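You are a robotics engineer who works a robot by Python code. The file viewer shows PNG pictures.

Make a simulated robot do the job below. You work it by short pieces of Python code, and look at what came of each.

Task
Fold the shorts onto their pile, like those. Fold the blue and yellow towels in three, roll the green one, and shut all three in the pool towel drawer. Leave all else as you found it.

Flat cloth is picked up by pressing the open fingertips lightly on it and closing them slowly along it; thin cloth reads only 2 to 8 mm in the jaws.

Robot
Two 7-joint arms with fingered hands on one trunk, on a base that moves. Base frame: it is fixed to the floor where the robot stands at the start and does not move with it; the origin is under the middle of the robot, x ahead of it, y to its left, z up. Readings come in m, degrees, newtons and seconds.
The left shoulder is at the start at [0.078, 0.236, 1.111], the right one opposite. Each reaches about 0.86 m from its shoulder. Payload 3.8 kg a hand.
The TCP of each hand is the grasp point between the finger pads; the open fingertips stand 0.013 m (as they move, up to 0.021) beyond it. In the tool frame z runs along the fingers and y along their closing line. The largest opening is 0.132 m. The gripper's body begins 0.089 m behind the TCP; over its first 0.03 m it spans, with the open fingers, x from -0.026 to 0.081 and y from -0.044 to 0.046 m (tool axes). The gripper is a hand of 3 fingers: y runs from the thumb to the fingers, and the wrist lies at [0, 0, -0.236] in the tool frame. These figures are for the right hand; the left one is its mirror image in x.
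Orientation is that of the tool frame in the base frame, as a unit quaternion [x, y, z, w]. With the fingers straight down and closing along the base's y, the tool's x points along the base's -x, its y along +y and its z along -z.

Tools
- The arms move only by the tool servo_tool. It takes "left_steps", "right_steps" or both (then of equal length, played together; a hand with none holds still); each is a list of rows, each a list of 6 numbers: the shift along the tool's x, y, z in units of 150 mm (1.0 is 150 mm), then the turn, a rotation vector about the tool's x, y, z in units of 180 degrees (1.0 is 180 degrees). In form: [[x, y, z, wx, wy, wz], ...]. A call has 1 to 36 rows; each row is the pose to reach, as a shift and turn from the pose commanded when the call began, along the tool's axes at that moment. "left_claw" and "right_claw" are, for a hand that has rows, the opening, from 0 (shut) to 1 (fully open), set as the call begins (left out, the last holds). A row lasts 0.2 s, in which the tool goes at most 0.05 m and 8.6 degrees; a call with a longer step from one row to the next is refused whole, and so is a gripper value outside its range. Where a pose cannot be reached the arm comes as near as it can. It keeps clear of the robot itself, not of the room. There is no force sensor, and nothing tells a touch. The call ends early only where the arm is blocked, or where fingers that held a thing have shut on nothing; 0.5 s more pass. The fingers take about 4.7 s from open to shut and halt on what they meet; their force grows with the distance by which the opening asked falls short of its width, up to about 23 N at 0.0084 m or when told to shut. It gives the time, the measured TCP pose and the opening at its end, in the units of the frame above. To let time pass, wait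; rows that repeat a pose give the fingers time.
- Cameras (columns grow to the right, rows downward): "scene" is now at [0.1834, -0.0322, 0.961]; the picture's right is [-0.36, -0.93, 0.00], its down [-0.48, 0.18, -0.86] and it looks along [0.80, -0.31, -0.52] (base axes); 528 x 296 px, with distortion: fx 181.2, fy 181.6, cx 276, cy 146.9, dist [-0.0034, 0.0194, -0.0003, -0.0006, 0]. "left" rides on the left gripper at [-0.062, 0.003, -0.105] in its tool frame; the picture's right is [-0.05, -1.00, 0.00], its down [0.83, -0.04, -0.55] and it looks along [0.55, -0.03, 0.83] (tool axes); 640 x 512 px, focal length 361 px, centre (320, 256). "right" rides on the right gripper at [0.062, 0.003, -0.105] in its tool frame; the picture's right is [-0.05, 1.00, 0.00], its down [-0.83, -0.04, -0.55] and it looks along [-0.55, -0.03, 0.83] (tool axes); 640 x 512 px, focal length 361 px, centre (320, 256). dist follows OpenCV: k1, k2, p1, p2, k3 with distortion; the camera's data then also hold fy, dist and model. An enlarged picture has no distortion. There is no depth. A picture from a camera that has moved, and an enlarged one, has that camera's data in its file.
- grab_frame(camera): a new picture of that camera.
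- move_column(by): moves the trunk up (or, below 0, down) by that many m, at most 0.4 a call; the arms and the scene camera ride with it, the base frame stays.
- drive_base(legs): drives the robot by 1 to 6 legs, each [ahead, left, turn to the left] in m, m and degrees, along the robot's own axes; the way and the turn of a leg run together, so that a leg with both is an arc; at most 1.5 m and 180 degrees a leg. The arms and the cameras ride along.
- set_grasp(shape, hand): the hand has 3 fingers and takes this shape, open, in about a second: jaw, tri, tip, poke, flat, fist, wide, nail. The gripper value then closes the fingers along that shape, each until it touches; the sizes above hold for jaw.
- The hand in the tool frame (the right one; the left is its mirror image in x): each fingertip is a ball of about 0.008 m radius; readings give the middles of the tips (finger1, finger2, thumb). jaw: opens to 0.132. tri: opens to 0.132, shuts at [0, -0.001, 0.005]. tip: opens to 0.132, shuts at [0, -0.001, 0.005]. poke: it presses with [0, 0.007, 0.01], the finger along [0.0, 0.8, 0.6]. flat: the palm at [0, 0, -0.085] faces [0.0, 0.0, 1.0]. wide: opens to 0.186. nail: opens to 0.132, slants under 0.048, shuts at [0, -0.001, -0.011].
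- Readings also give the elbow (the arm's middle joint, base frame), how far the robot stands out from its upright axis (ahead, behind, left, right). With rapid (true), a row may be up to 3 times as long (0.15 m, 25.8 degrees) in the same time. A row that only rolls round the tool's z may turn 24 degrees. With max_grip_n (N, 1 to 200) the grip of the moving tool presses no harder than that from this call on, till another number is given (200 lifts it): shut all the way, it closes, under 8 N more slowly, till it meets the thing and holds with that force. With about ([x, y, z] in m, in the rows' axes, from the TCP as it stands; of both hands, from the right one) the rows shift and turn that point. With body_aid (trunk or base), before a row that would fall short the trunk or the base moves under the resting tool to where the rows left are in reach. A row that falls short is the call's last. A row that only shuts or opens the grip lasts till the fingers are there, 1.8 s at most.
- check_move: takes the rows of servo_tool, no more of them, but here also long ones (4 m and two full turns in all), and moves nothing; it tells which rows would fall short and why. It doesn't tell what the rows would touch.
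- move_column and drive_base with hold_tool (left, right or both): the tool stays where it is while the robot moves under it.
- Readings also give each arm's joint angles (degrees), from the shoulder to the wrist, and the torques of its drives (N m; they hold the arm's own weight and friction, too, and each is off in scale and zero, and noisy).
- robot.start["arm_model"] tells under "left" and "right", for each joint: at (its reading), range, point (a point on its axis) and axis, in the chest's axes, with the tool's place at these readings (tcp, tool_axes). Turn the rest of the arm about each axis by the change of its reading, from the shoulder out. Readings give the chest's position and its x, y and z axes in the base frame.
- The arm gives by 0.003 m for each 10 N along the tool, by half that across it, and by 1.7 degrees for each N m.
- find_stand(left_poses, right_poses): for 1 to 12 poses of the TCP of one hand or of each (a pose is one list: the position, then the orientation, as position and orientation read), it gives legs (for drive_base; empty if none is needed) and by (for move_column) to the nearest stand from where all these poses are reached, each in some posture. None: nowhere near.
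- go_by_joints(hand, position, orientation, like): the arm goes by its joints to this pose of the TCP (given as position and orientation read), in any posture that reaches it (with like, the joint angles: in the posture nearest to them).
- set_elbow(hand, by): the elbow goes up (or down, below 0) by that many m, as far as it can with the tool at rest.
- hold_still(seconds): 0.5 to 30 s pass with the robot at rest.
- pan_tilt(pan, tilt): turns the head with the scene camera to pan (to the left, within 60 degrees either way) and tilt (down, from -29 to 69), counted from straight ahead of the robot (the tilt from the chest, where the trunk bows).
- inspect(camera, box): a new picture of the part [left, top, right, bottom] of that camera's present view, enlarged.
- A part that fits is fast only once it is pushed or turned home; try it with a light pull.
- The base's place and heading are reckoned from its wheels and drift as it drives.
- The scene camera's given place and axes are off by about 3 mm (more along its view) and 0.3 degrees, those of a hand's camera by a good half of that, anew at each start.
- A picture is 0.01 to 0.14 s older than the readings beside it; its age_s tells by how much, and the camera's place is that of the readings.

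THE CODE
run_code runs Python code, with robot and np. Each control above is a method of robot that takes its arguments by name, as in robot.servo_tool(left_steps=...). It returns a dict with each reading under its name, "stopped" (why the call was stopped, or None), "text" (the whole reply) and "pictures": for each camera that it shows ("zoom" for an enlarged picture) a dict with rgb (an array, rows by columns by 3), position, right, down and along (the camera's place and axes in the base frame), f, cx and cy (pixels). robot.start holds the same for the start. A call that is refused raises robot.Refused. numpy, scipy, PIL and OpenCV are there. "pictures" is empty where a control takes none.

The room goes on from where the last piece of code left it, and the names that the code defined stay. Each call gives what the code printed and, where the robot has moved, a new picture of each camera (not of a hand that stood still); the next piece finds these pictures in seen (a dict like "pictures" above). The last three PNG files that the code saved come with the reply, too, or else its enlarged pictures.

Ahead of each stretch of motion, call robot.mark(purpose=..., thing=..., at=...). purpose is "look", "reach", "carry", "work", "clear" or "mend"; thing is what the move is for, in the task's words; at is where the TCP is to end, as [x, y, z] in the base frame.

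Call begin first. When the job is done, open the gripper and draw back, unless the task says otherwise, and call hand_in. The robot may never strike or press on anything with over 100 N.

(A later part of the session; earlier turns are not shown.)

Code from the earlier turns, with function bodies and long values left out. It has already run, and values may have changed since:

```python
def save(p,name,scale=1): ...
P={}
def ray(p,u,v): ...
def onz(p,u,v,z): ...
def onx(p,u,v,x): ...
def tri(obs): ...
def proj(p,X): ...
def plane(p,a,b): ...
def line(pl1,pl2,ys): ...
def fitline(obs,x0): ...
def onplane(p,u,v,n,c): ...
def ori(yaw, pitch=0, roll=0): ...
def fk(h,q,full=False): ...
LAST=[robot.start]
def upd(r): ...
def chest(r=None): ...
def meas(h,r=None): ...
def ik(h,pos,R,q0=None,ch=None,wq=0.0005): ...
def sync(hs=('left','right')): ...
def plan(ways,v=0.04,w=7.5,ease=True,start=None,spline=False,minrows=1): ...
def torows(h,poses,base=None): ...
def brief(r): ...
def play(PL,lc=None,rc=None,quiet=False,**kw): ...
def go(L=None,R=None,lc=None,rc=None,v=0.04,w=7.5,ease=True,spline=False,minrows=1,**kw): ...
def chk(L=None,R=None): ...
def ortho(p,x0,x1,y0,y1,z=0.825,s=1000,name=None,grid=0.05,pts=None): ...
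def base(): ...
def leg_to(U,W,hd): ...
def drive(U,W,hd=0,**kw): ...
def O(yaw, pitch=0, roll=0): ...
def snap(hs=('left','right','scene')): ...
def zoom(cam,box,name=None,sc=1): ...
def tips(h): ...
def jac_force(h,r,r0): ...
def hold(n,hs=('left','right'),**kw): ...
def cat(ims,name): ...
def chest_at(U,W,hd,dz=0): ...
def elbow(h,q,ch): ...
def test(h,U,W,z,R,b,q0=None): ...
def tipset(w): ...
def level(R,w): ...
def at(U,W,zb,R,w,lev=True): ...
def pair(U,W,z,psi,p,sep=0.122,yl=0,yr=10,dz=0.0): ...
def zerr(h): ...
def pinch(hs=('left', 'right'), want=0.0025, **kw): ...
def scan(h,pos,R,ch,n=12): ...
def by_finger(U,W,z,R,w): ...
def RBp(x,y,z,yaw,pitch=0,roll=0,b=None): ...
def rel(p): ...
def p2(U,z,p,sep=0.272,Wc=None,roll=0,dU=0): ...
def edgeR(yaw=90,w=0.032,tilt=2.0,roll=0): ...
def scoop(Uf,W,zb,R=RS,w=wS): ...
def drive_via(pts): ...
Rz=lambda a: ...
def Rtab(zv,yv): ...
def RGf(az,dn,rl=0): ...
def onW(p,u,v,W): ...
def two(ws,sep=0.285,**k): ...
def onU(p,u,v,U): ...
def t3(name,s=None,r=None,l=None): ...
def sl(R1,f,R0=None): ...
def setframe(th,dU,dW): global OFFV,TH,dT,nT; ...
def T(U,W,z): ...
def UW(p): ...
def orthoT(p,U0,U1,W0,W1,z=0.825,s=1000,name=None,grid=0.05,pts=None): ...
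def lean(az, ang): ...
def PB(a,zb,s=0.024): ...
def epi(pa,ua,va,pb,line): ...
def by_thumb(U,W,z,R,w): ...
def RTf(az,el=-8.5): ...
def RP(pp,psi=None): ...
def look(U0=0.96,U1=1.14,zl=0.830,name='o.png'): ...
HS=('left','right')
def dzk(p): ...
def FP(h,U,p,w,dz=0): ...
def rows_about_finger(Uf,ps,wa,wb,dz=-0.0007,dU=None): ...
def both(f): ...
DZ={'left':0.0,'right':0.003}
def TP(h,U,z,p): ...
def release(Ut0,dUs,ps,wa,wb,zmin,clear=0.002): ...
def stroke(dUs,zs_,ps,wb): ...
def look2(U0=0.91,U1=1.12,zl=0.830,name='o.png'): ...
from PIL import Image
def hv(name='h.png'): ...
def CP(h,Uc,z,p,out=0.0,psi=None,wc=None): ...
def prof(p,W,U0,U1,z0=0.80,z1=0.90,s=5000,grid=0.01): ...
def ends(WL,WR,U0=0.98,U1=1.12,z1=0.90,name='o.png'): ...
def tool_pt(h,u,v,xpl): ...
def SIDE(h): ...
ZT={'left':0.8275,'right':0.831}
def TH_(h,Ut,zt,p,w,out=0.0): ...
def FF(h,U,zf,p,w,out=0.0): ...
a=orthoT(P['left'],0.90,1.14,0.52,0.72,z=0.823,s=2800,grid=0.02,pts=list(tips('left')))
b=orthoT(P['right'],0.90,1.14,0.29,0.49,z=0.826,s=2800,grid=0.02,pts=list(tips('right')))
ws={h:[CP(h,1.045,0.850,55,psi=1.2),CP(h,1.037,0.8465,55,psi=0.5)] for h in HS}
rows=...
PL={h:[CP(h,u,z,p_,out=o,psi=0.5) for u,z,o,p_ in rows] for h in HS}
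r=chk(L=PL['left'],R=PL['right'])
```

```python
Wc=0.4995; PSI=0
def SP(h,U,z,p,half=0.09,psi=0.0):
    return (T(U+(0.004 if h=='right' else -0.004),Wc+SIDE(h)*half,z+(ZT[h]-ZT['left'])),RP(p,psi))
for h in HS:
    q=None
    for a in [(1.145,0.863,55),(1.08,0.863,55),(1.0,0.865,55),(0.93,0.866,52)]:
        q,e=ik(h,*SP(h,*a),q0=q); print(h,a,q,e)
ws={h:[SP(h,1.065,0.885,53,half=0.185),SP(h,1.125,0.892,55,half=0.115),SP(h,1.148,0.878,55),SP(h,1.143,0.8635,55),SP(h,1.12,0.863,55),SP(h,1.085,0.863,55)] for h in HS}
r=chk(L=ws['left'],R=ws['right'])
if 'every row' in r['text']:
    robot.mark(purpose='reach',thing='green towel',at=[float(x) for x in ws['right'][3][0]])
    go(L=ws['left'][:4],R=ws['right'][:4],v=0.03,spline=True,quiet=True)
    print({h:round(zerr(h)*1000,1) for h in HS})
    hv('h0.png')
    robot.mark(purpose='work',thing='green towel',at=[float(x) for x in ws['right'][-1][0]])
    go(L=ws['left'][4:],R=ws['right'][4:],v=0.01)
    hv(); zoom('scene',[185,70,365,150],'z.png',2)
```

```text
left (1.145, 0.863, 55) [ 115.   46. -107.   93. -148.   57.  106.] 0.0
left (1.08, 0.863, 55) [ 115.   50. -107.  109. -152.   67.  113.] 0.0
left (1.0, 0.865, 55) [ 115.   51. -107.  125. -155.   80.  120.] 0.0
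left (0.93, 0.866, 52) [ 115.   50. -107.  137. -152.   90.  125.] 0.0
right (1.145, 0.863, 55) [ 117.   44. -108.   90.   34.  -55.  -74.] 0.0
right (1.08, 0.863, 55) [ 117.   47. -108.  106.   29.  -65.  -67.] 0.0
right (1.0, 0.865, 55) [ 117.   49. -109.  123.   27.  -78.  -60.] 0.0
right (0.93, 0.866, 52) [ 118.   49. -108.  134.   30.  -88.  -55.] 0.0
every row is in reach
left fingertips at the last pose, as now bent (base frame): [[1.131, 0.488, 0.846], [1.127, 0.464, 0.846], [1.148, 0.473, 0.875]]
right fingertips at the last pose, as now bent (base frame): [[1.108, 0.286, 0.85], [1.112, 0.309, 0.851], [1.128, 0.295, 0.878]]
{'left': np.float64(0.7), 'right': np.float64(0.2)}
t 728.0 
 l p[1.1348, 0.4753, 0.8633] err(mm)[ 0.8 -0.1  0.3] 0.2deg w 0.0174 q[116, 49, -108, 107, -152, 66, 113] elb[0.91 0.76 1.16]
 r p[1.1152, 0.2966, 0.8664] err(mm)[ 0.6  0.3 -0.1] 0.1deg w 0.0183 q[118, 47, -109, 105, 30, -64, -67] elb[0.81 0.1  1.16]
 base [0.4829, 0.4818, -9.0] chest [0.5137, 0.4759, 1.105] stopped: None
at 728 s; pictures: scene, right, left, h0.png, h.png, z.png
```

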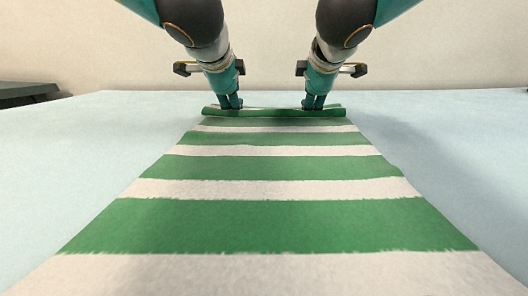

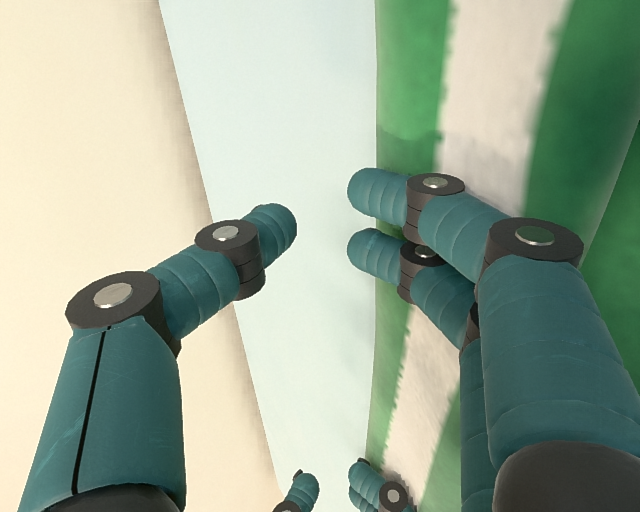

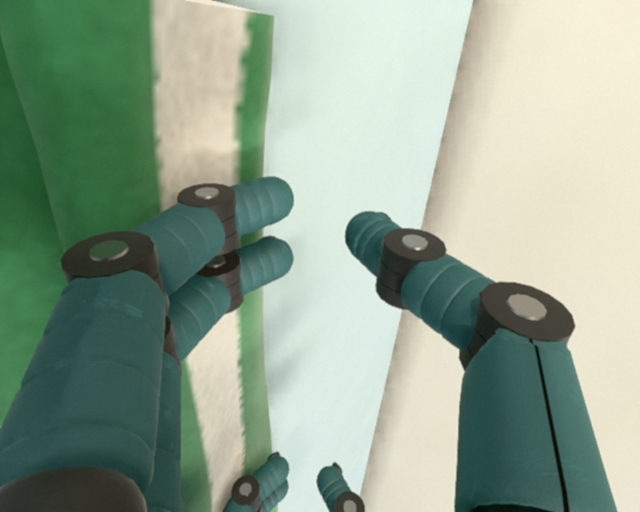

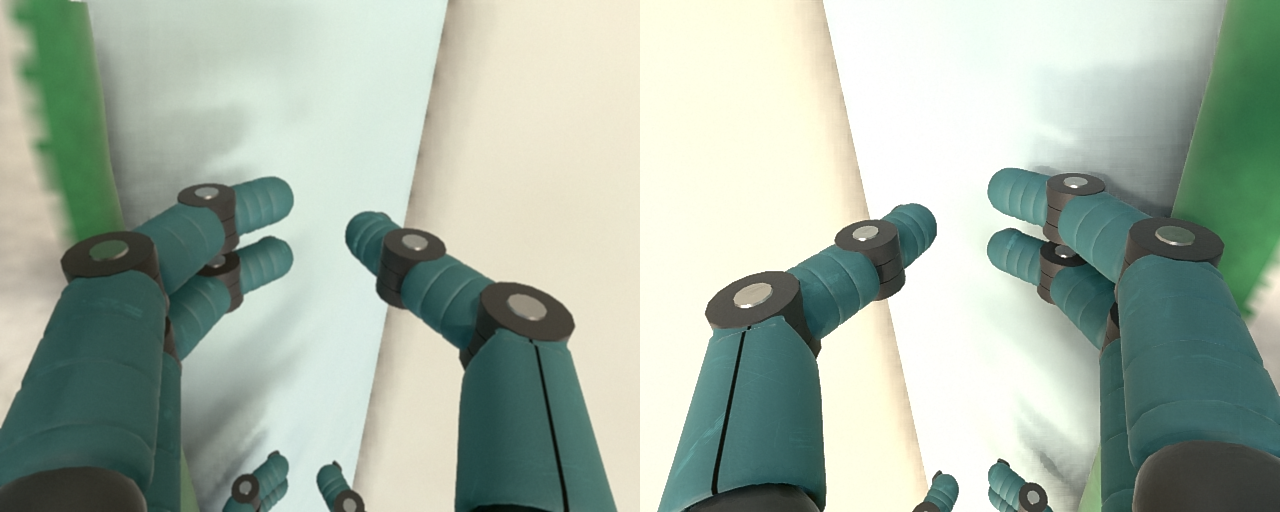

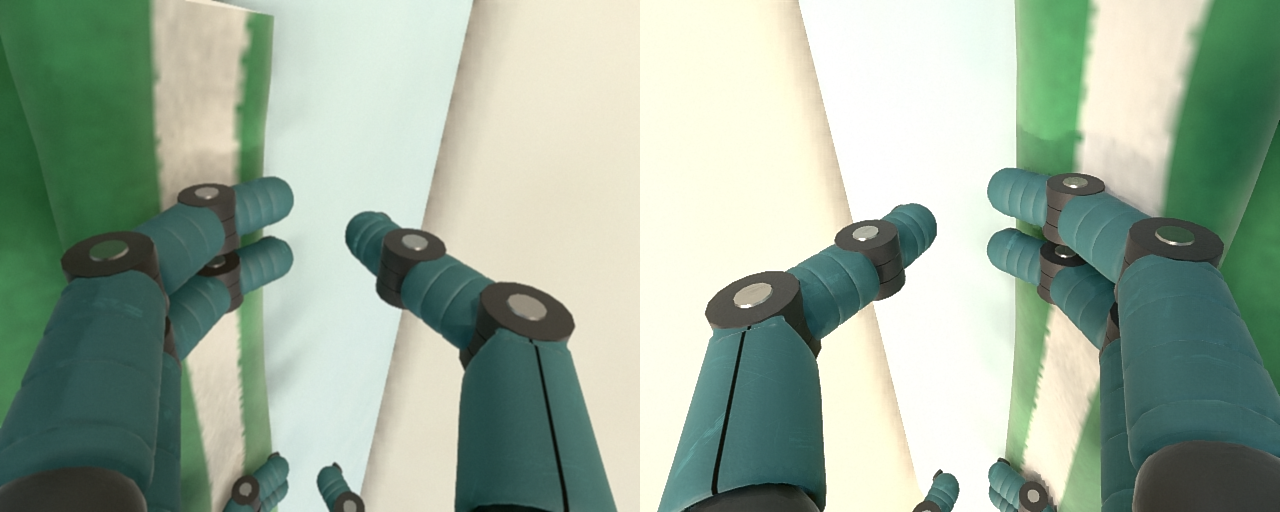

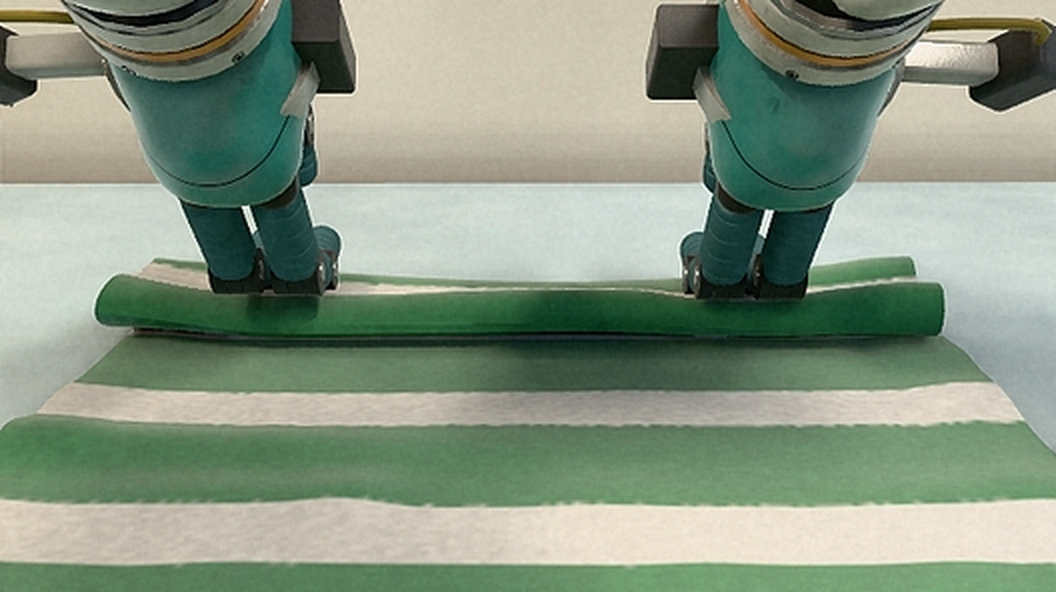

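```python
a=orthoT(P['left'],0.98,1.14,0.50,0.70,z=0.836,s=2800,grid=0.02,pts=list(tips('left')))
b=orthoT(P['right'],0.98,1.14,0.30,0.50,z=0.839,s=2800,grid=0.02,pts=list(tips('right')))
cat([a,b],'o.png')
for h in HS: print(h,UW(meas(h)[0]),tips(h).round(4),UW(P[h]['position']))
a=zoom('left',[120,400,400,512]); b=zoom('right',[240,400,520,512])
Image.fromarray(np.hstack([a['rgb'],b['rgb']])).save('h.png')
a=zoom('scene',[195,85,275,130]); b=zoom('scene',[275,85,355,130])
Image.fromarray(np.vstack([a['rgb'],b['rgb']])).resize((1056,1184),Image.LANCZOS).save('z.png')
```

```text
left [1.0818 0.5895 0.8633] [[1.0769 0.6021 0.8463]
 [1.0766 0.5783 0.8463]
 [1.0954 0.5893 0.8759]] [0.9935 0.6499 0.9222]
right [1.0895 0.4099 0.8664] [[1.0836 0.398  0.849 ]
 [1.085  0.4225 0.8505]
 [1.1036 0.4098 0.8788]] [1.0018 0.3469 0.9244]
at 728 s; pictures: o.png, h.png, z.png
```

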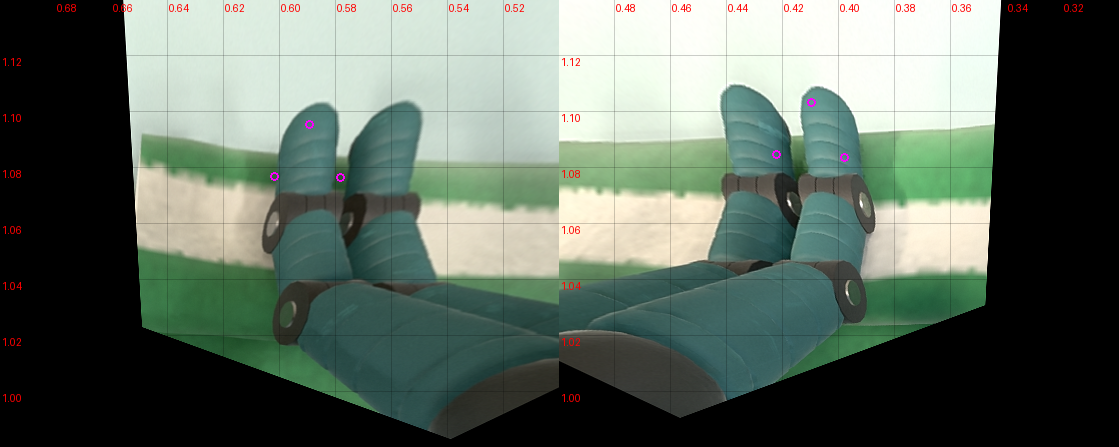

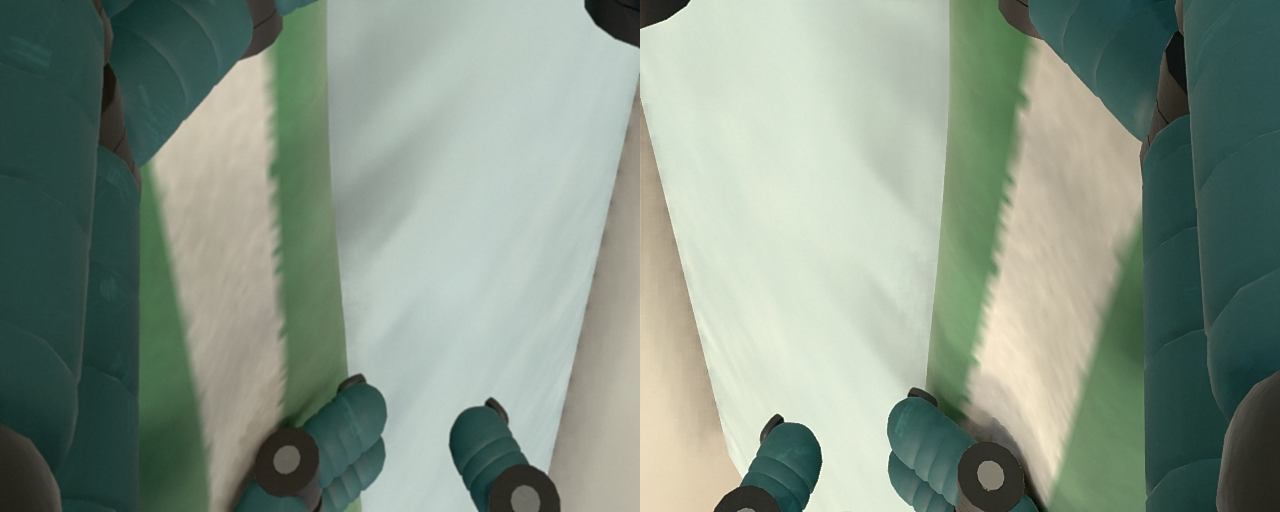

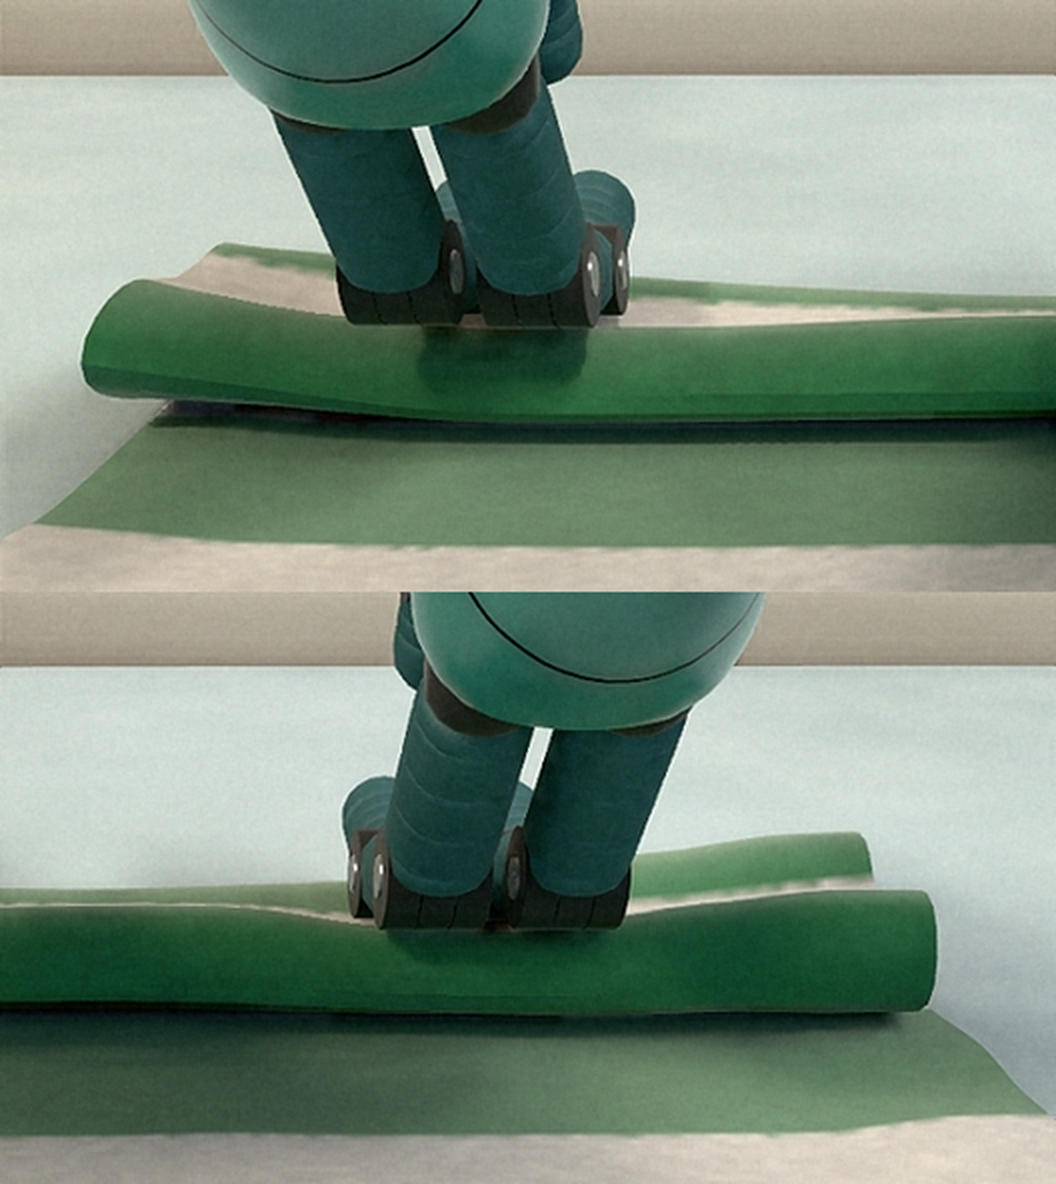

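```python
Wc=0.4985; SEP=0.270; PSI=0
rear={'left':1.089,'right':1.094}
Uf={h:rear[h]-0.028 for h in HS}; w0=0.031; p0=-7; zf=0.8335
robot.mark(purpose='reach',thing='green towel',at=[float(x) for x in FF('right',Uf['right'],zf,p0,w0)[0]])
ws={h:[SP(h,1.08,0.879,42,half=0.098),FF(h,Uf[h]+0.002,0.866,12,0.03,out=-0.012),FF(h,Uf[h],0.856,p0,w0),FF(h,Uf[h],zf,p0,w0)] for h in HS}
r=chk(L=ws['left'],R=ws['right'])
if 'every row' in r['text']:
    go(L=ws['left'],R=ws['right'],lc=w0/0.132,rc=w0/0.132,v=0.016,spline=True,quiet=True)
    print({h:(round(zerr(h)*1000,1),LAST[0][h+'_grip_width']) for h in HS})
    hv('h0.png')
    for h in HS: print(h,tips(h).round(4))
```

```text
every row is in reach
left fingertips at the last pose, as now bent (base frame): [[1.129, 0.533, 0.832], [1.126, 0.509, 0.833], [1.162, 0.516, 0.83]]
right fingertips at the last pose, as now bent (base frame): [[1.09, 0.242, 0.836], [1.095, 0.265, 0.836], [1.126, 0.248, 0.833]]
{'left': (np.float64(0.9), 0.0313), 'right': (np.float64(0.5), 0.0319)}
left [[1.0615 0.645  0.8342]
 [1.0607 0.6224 0.8344]
 [1.1085 0.6335 0.8299]]
right [[1.0659 0.3513 0.8374]
 [1.0664 0.3765 0.838 ]
 [1.1137 0.3635 0.8333]]
at 731 s; pictures: scene, right, left, h0.png
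```

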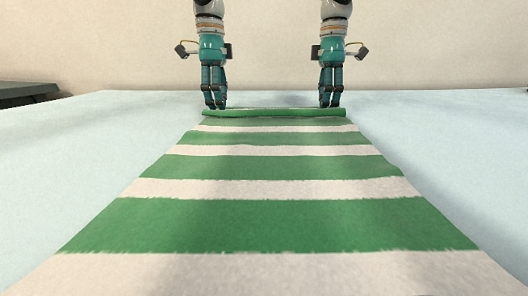

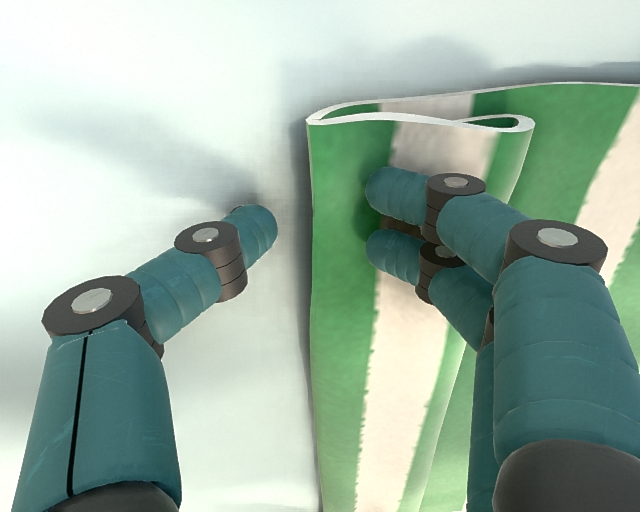

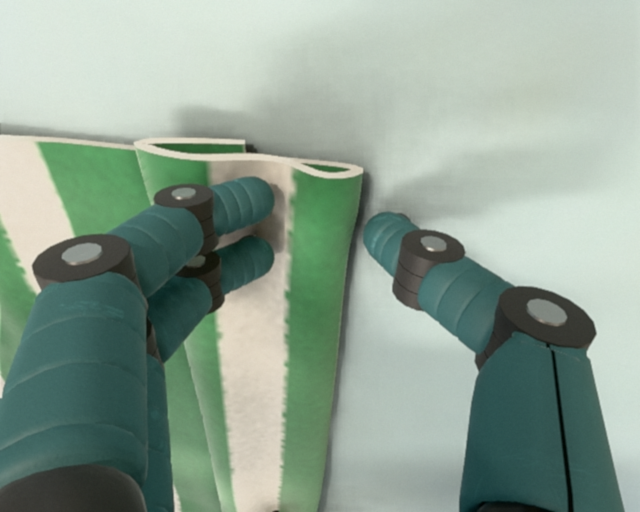

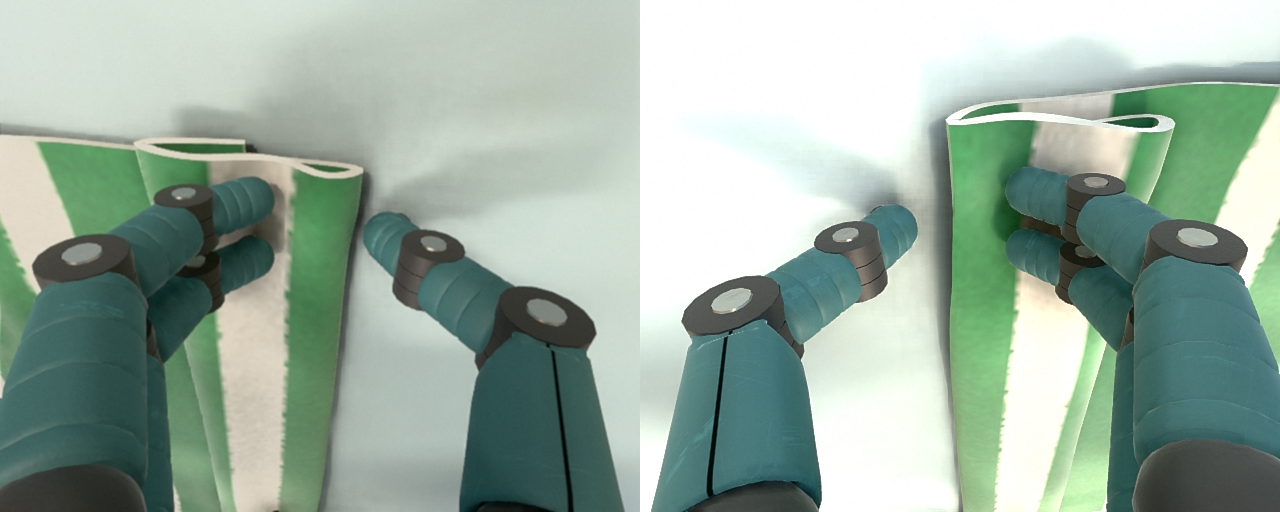

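```python
ps=[-7,-7,-4,3,11,19,26]; zs=[0.832,0.8318,0.8318,0.832,0.8325,0.8335,0.835]; du=[0,0,0,0.001,0.002,0.003,0.004]
PL={h:[FF(h,Uf[h]+du[i],zs[i],p_,max(0.004,w0-0.0056*(i+0.5))) for i,p_ in enumerate(ps)] for h in HS}
robot.mark(purpose='work',thing='green towel',at=[float(x) for x in PL['right'][-1][0]])
play(PL,lc=0,rc=0)
zoom('scene',[185,70,365,150],'z.png',2)
a=zoom('left',[150,90,430,400]); b=zoom('right',[210,70,490,380])
Image.fromarray(np.hstack([a['rgb'],b['rgb']])).save('h.png')
for h in HS: print(h,UW(meas(h)[0]),tips(h).round(4))
```

```text
t 732.6 
 l p[1.1312, 0.5208, 0.844] err(mm)[-0.2  0.5 -0.1] 0.2deg w 0.0000 q[122, 53, -110, 94, -104, 52, 76] elb[0.9  0.77 1.19]
 r p[1.0957, 0.2532, 0.8481] err(mm)[0.2 0.5 0.5] 0.1deg w 0.0000 q[123, 51, -110, 92, 79, -51, -106] elb[0.8  0.08 1.19]
 base [0.4829, 0.4818, -9.0] chest [0.5137, 0.476, 1.1045] stopped: None
left [1.0714 0.6339 0.844 ] [[1.067  0.6446 0.8343]
 [1.0686 0.6214 0.834 ]
 [1.0839 0.6336 0.8426]]
right [1.0768 0.364  0.8481] [[1.0733 0.3524 0.8391]
 [1.0715 0.3764 0.8387]
 [1.0896 0.3636 0.8472]]
at 733 s; pictures: scene, right, left, z.png, h.png
```

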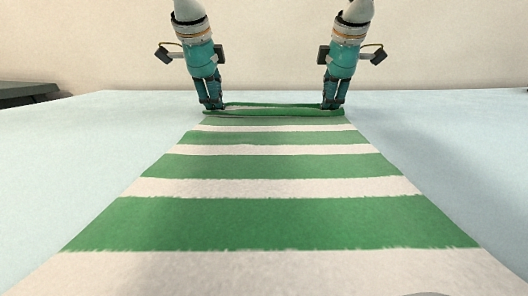

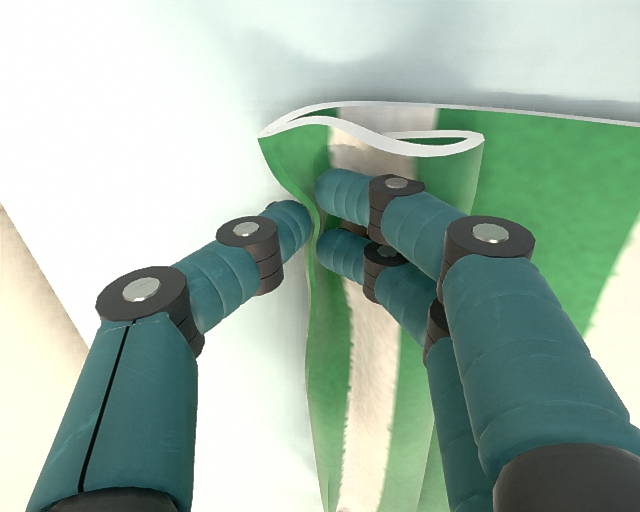

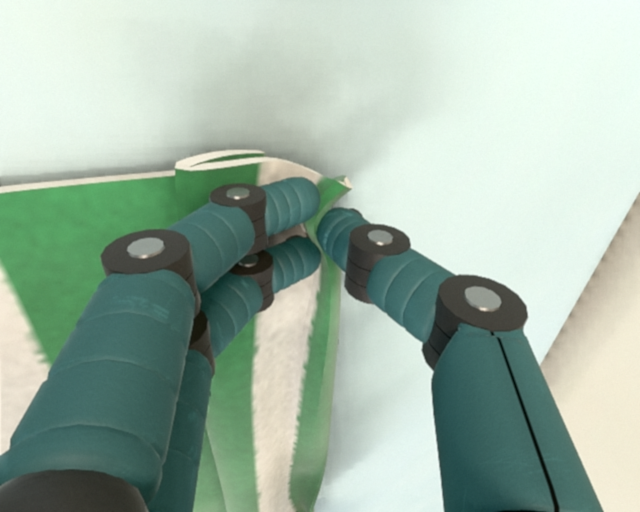

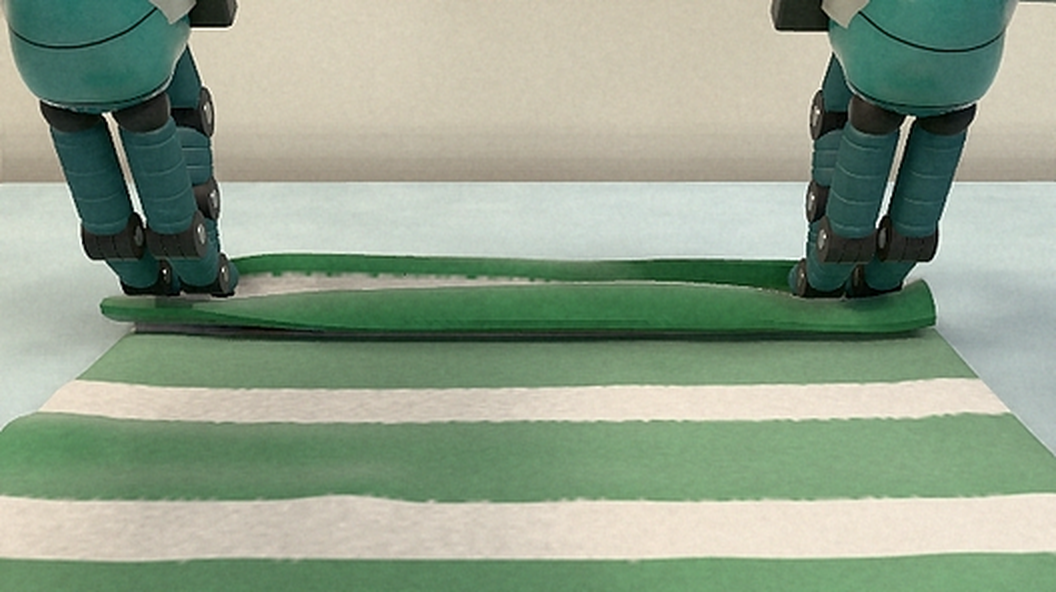

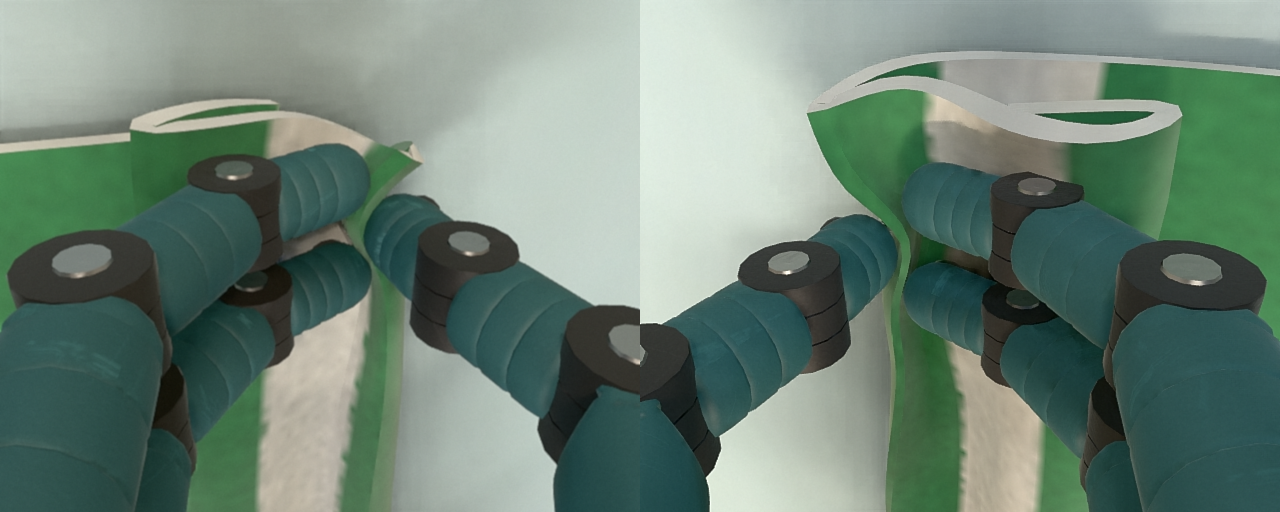

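```python
def AP(h,U,z,p,out=0.0,sk=0.003): return (T(U-SIDE(h)*sk,Wc+SIDE(h)*(SEP/2+out),z+DZ[h]),RP(p))
ws={h:[AP(h,1.063,0.865,31),AP(h,1.035,0.878,39),AP(h,1.012,0.877,44)] for h in HS}
robot.mark(purpose='work',thing='green towel',at=[float(x) for x in AP('right',0.972,0.85,55)[0]])
go(L=ws['left'],R=ws['right'],v=0.014,w=5,spline=True)
hv(); zoom('scene',[165,60,385,170],'z.png',2)
```

```text
t 734.7 
 l p[1.07, 0.5302, 0.8773] err(mm)[0.6 0.4 0.3] 0.3deg w 0.0000 q[124, 61, -112, 122, -138, 64, 109] elb[0.89 0.81 1.2 ]
 r p[1.0354, 0.2623, 0.8802] err(mm)[0.9 0.3 0.2] 0.1deg w 0.0000 q[126, 59, -113, 120, 42, -62, -70] elb[0.77 0.05 1.21]
 base [0.4829, 0.4818, -9.0] chest [0.5136, 0.476, 1.1052] stopped: None
at 735 s; pictures: scene, right, left, h.png, z.png
```

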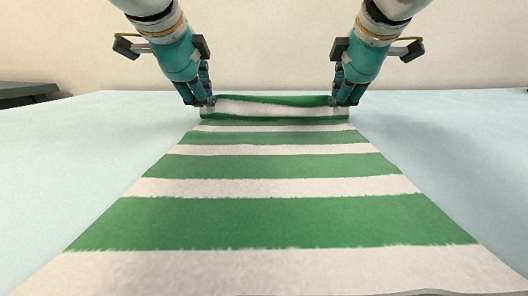

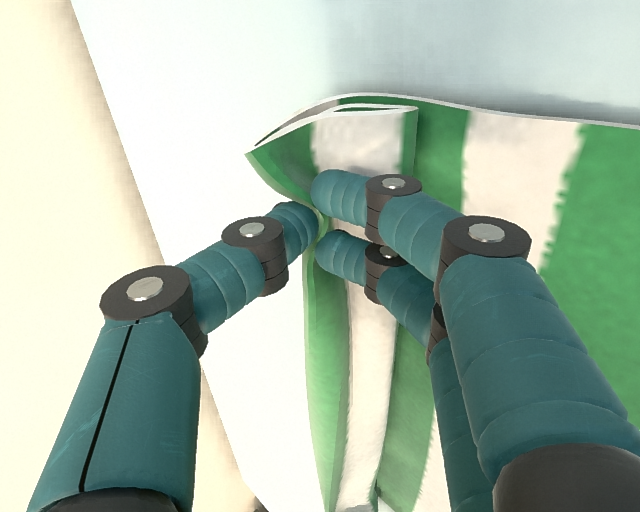

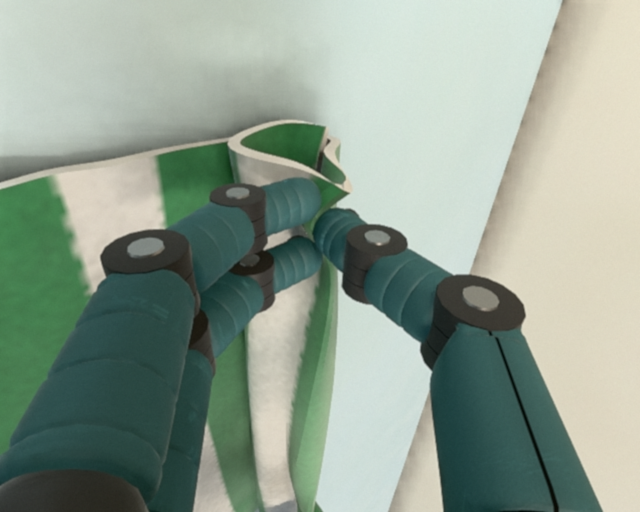

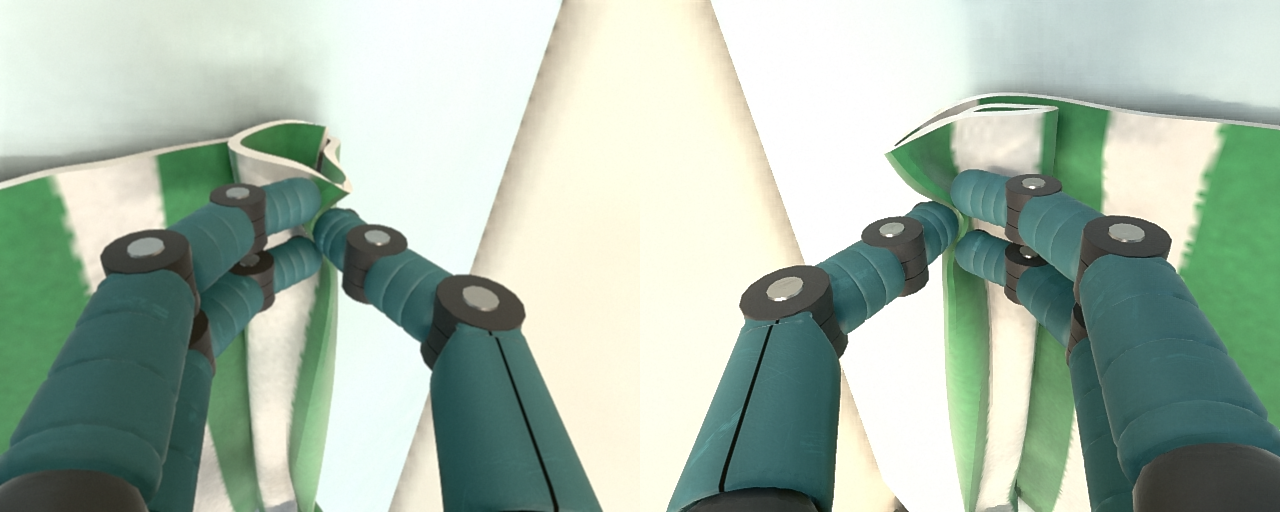

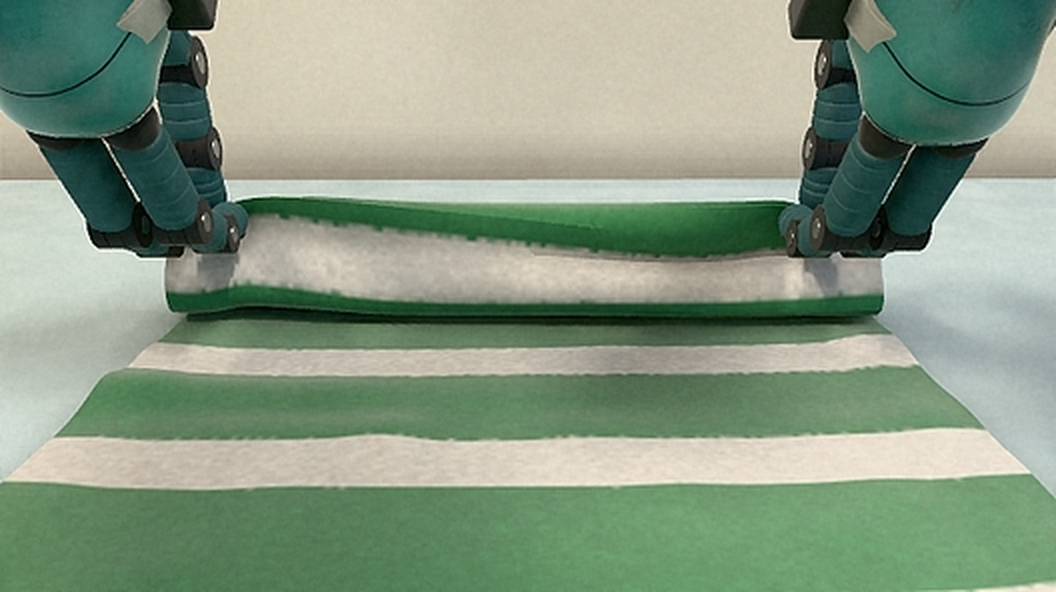

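```python
ws={h:[AP(h,1.003,0.869,47),AP(h,0.984,0.862,51),AP(h,0.966,0.850,54)] for h in HS}
r=chk(L=ws['left'],R=ws['right'])
if 'every row' in r['text']:
    go(L=ws['left'],R=ws['right'],v=0.012,w=5,spline=True)
    hv(); zoom('scene',[165,60,385,170],'z.png',2)
```

```text
every row is in reach
left fingertips at the last pose, as now bent (base frame): [[1.026, 0.548, 0.84], [1.024, 0.524, 0.842], [1.033, 0.535, 0.852]]
right fingertips at the last pose, as now bent (base frame): [[0.99, 0.257, 0.845], [0.992, 0.281, 0.846], [0.999, 0.268, 0.858]]
t 736.4 
 l p[1.0243, 0.5369, 0.8496] err(mm)[ 0.3  0.1 -0.4] 0.4deg w 0.0000 q[115, 57, -114, 133, -161, 80, 125] elb[0.9  0.8  1.16]
 r p[0.9899, 0.269, 0.8535] err(mm)[0.8 0.  0.5] 0.2deg w 0.0000 q[117, 56, -115, 131, 21, -79, -55] elb[0.79 0.06 1.17]
 base [0.4829, 0.4818, -9.0] chest [0.5135, 0.4759, 1.1056] stopped: None
at 736 s; pictures: scene, right, left, h.png, z.png
```

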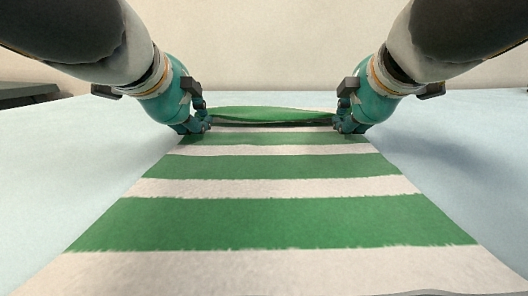

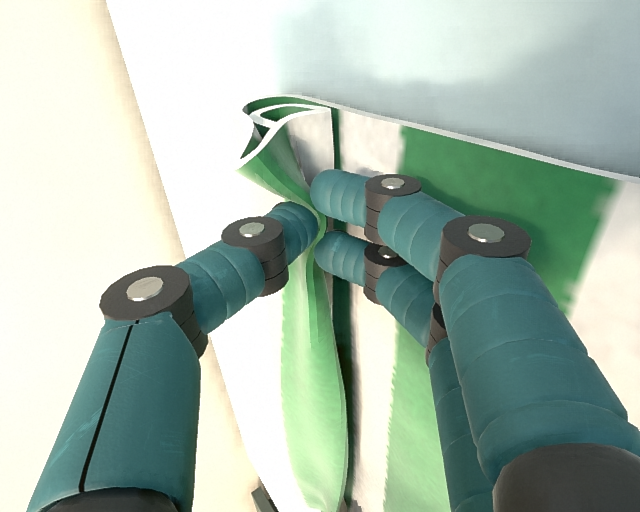

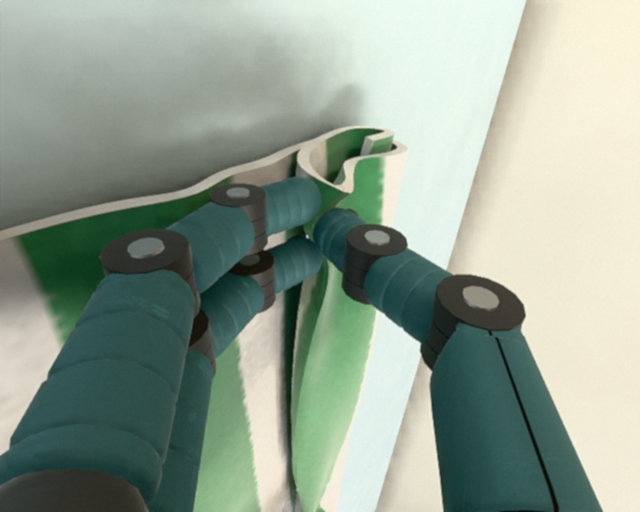

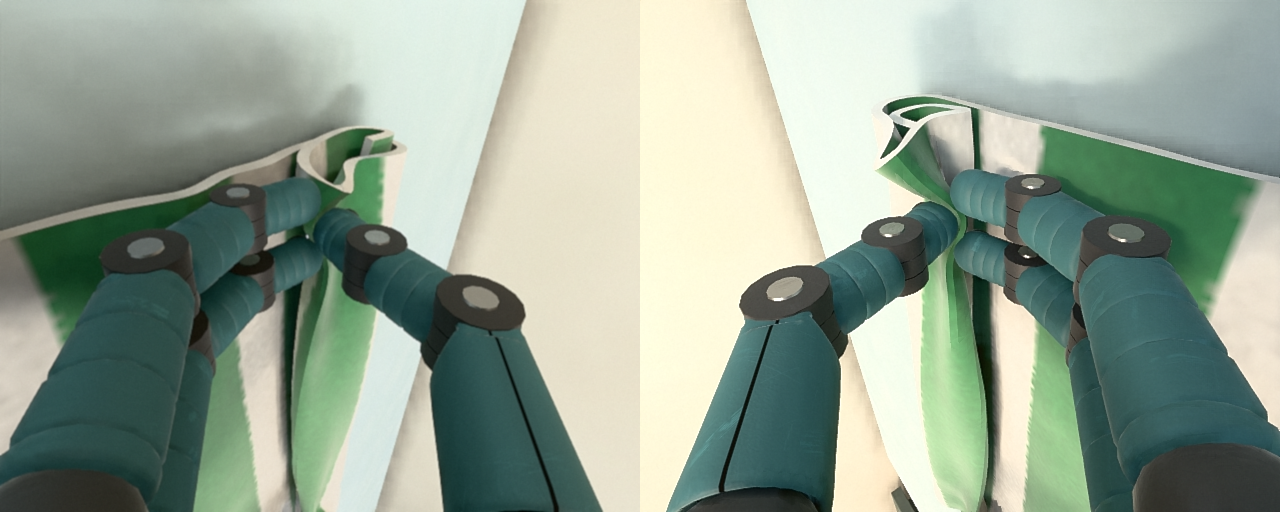

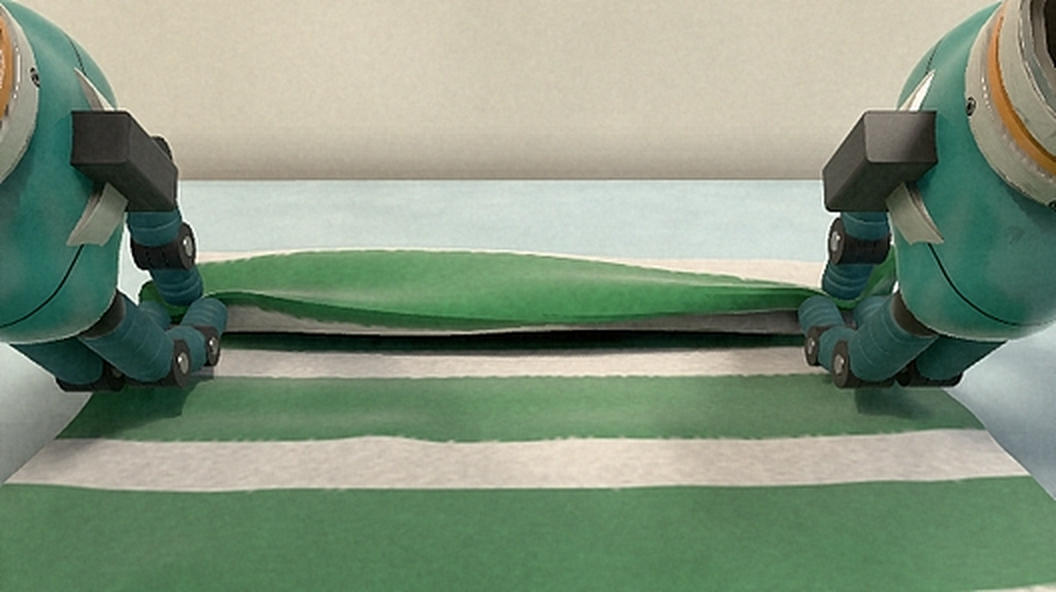

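```python
a=zoom('left',[270,100,430,230]); b=zoom('right',[210,70,370,200])
Image.fromarray(np.hstack([a['rgb'],b['rgb']])).save('h.png')
a=orthoT(P['left'],0.88,1.08,0.50,0.70,z=0.824,s=2800,grid=0.02,pts=list(tips('left')))
b=orthoT(P['right'],0.88,1.08,0.30,0.50,z=0.827,s=2800,grid=0.02,pts=list(tips('right')))
cat([a,b],'o2.png')
ends(0.655,0.337,0.93,1.07)
for h in HS: print(h,UW(meas(h)[0]),tips(h).round(4),UW(P[h]['position']))
```

```text
left [0.9633 0.6337 0.8496] [[0.9644 0.6451 0.8394]
 [0.9657 0.6213 0.841 ]
 [0.9724 0.6327 0.8521]] [0.8759 0.6942 0.9094]
right [0.9698 0.3636 0.8535] [[0.9704 0.3515 0.8461]
 [0.9721 0.3758 0.8462]
 [0.98   0.3636 0.8588]] [0.8829 0.3009 0.9125]
at 736 s; pictures: h.png, o2.png, o.png
```

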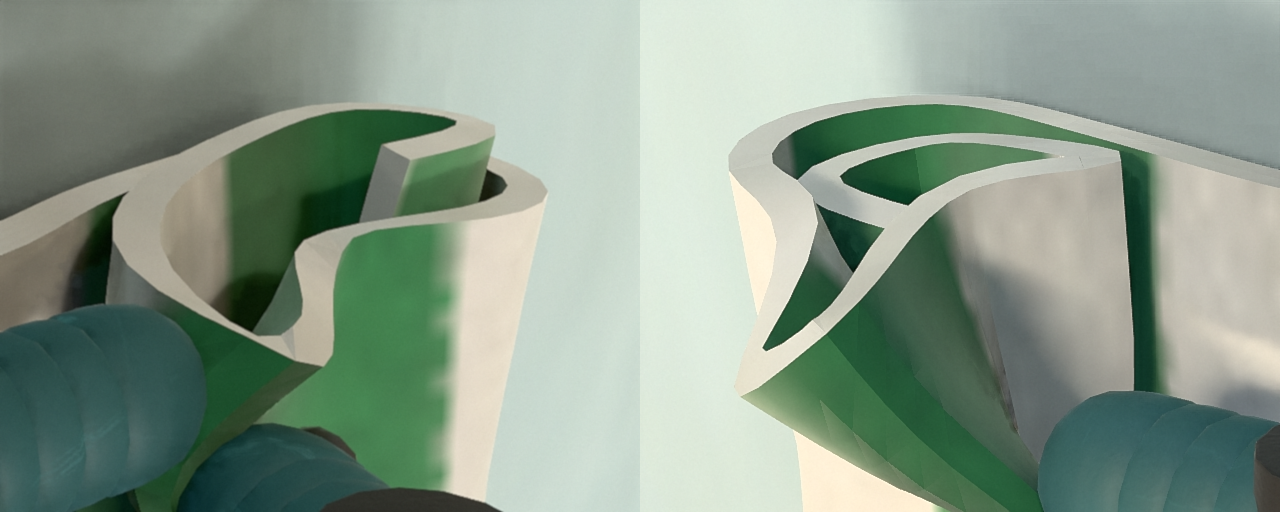

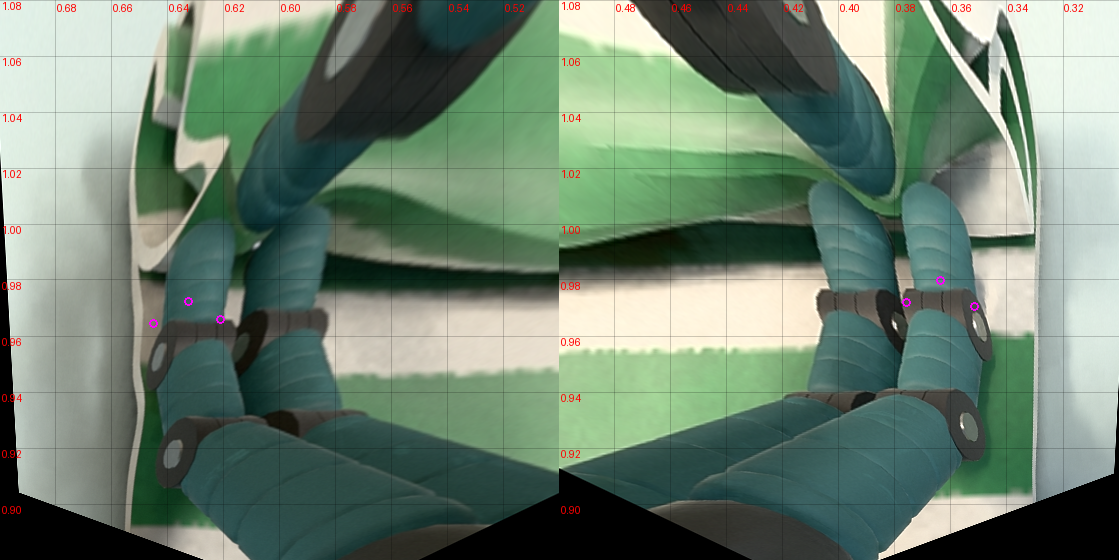

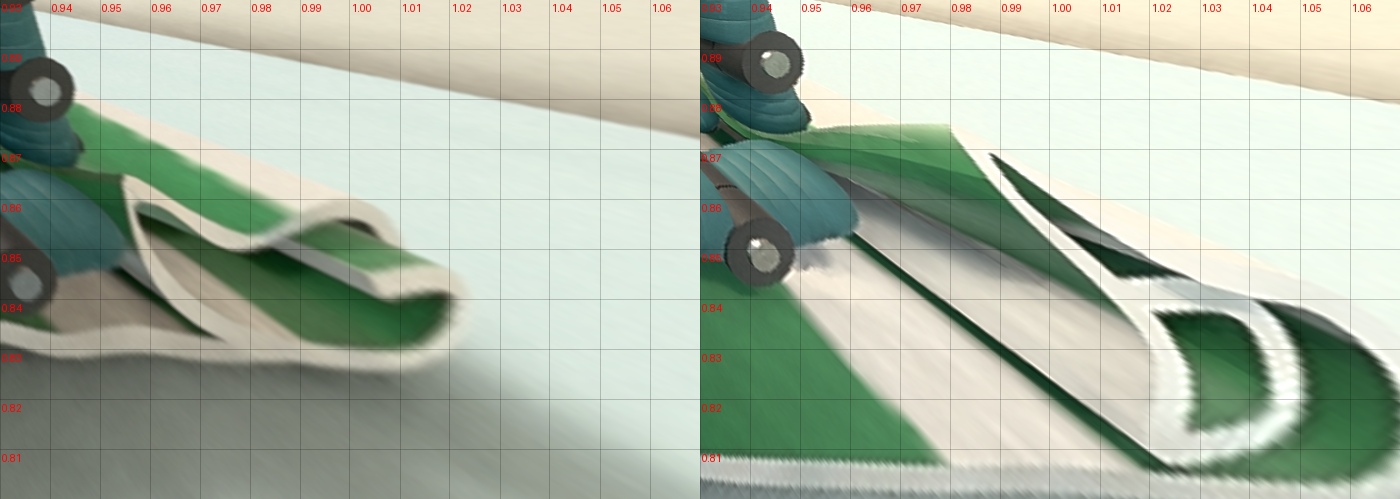

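```python
def swing(U0,z0,rear,p_next,w_next,zh,back=0.024,p_rel=54,depth=0.03):
    PL={}
    rows=[(U0-0.003,z0+0.001,p_rel),(U0-0.008,z0+0.004,p_rel),(U0-0.016,z0+0.007,p_rel-1),(U0-back,z0+0.012,p_rel-3)]
    first={h:[AP(h,*r) for r in rows] for h in HS}
    ws={h:[AP(h,U0-back-0.001,z0+0.034,p_rel-14),FF(h,rear[h]-depth-0.018,zh+0.012,12,w_next),FF(h,rear[h]-depth,zh,p_next,w_next)] for h in HS}
    rest=plan(ws,v=0.03,w=7.8,start={h:first[h][-1] for h in HS},spline=True)
    return {h:first[h]+rest[h] for h in HS}
Wc=0.4965; SEP=0.268
rear={'left':1.03,'right':1.036}; w0=0.034; p0=-14
PL=swing(0.966,0.850,rear,p0,w0,0.878)
r=chk(L=PL['left'],R=PL['right'])
if 'every row' in r['text']:
    robot.mark(purpose='reach',thing='green towel',at=[float(x) for x in PL['right'][-1][0]])
    play(PL,lc=w0/0.132,rc=w0/0.132)
    hv(); zoom('scene',[165,60,385,170],'z.png',2); look2(0.92,1.10,zl=0.834)
```

```text
every row is in reach
left fingertips at the last pose, as now bent (base frame): [[1.078, 0.537, 0.873], [1.077, 0.513, 0.873], [1.091, 0.523, 0.869]]
right fingertips at the last pose, as now bent (base frame): [[1.043, 0.248, 0.877], [1.048, 0.271, 0.877], [1.06, 0.257, 0.873]]
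t 739.7 
 l p[1.0852, 0.524, 0.8777] err(mm)[-0.1 -0.4  0.7] 0.3deg w 0.0362 q[119, 41, -101, 56, -59, 88, 36] elb[0.92 0.7  1.16]
 r p[1.0508, 0.2589, 0.8807] err(mm)[0.1 0.4 0.2] 0.2deg w 0.0345 q[120, 38, -102, 52, 122, -89, -147] elb[0.83 0.15 1.16]
 base [0.4828, 0.4818, -9.0] chest [0.5137, 0.4759, 1.1038] stopped: None
at 740 s; pictures: scene, right, left, h.png, z.png, o.png
```

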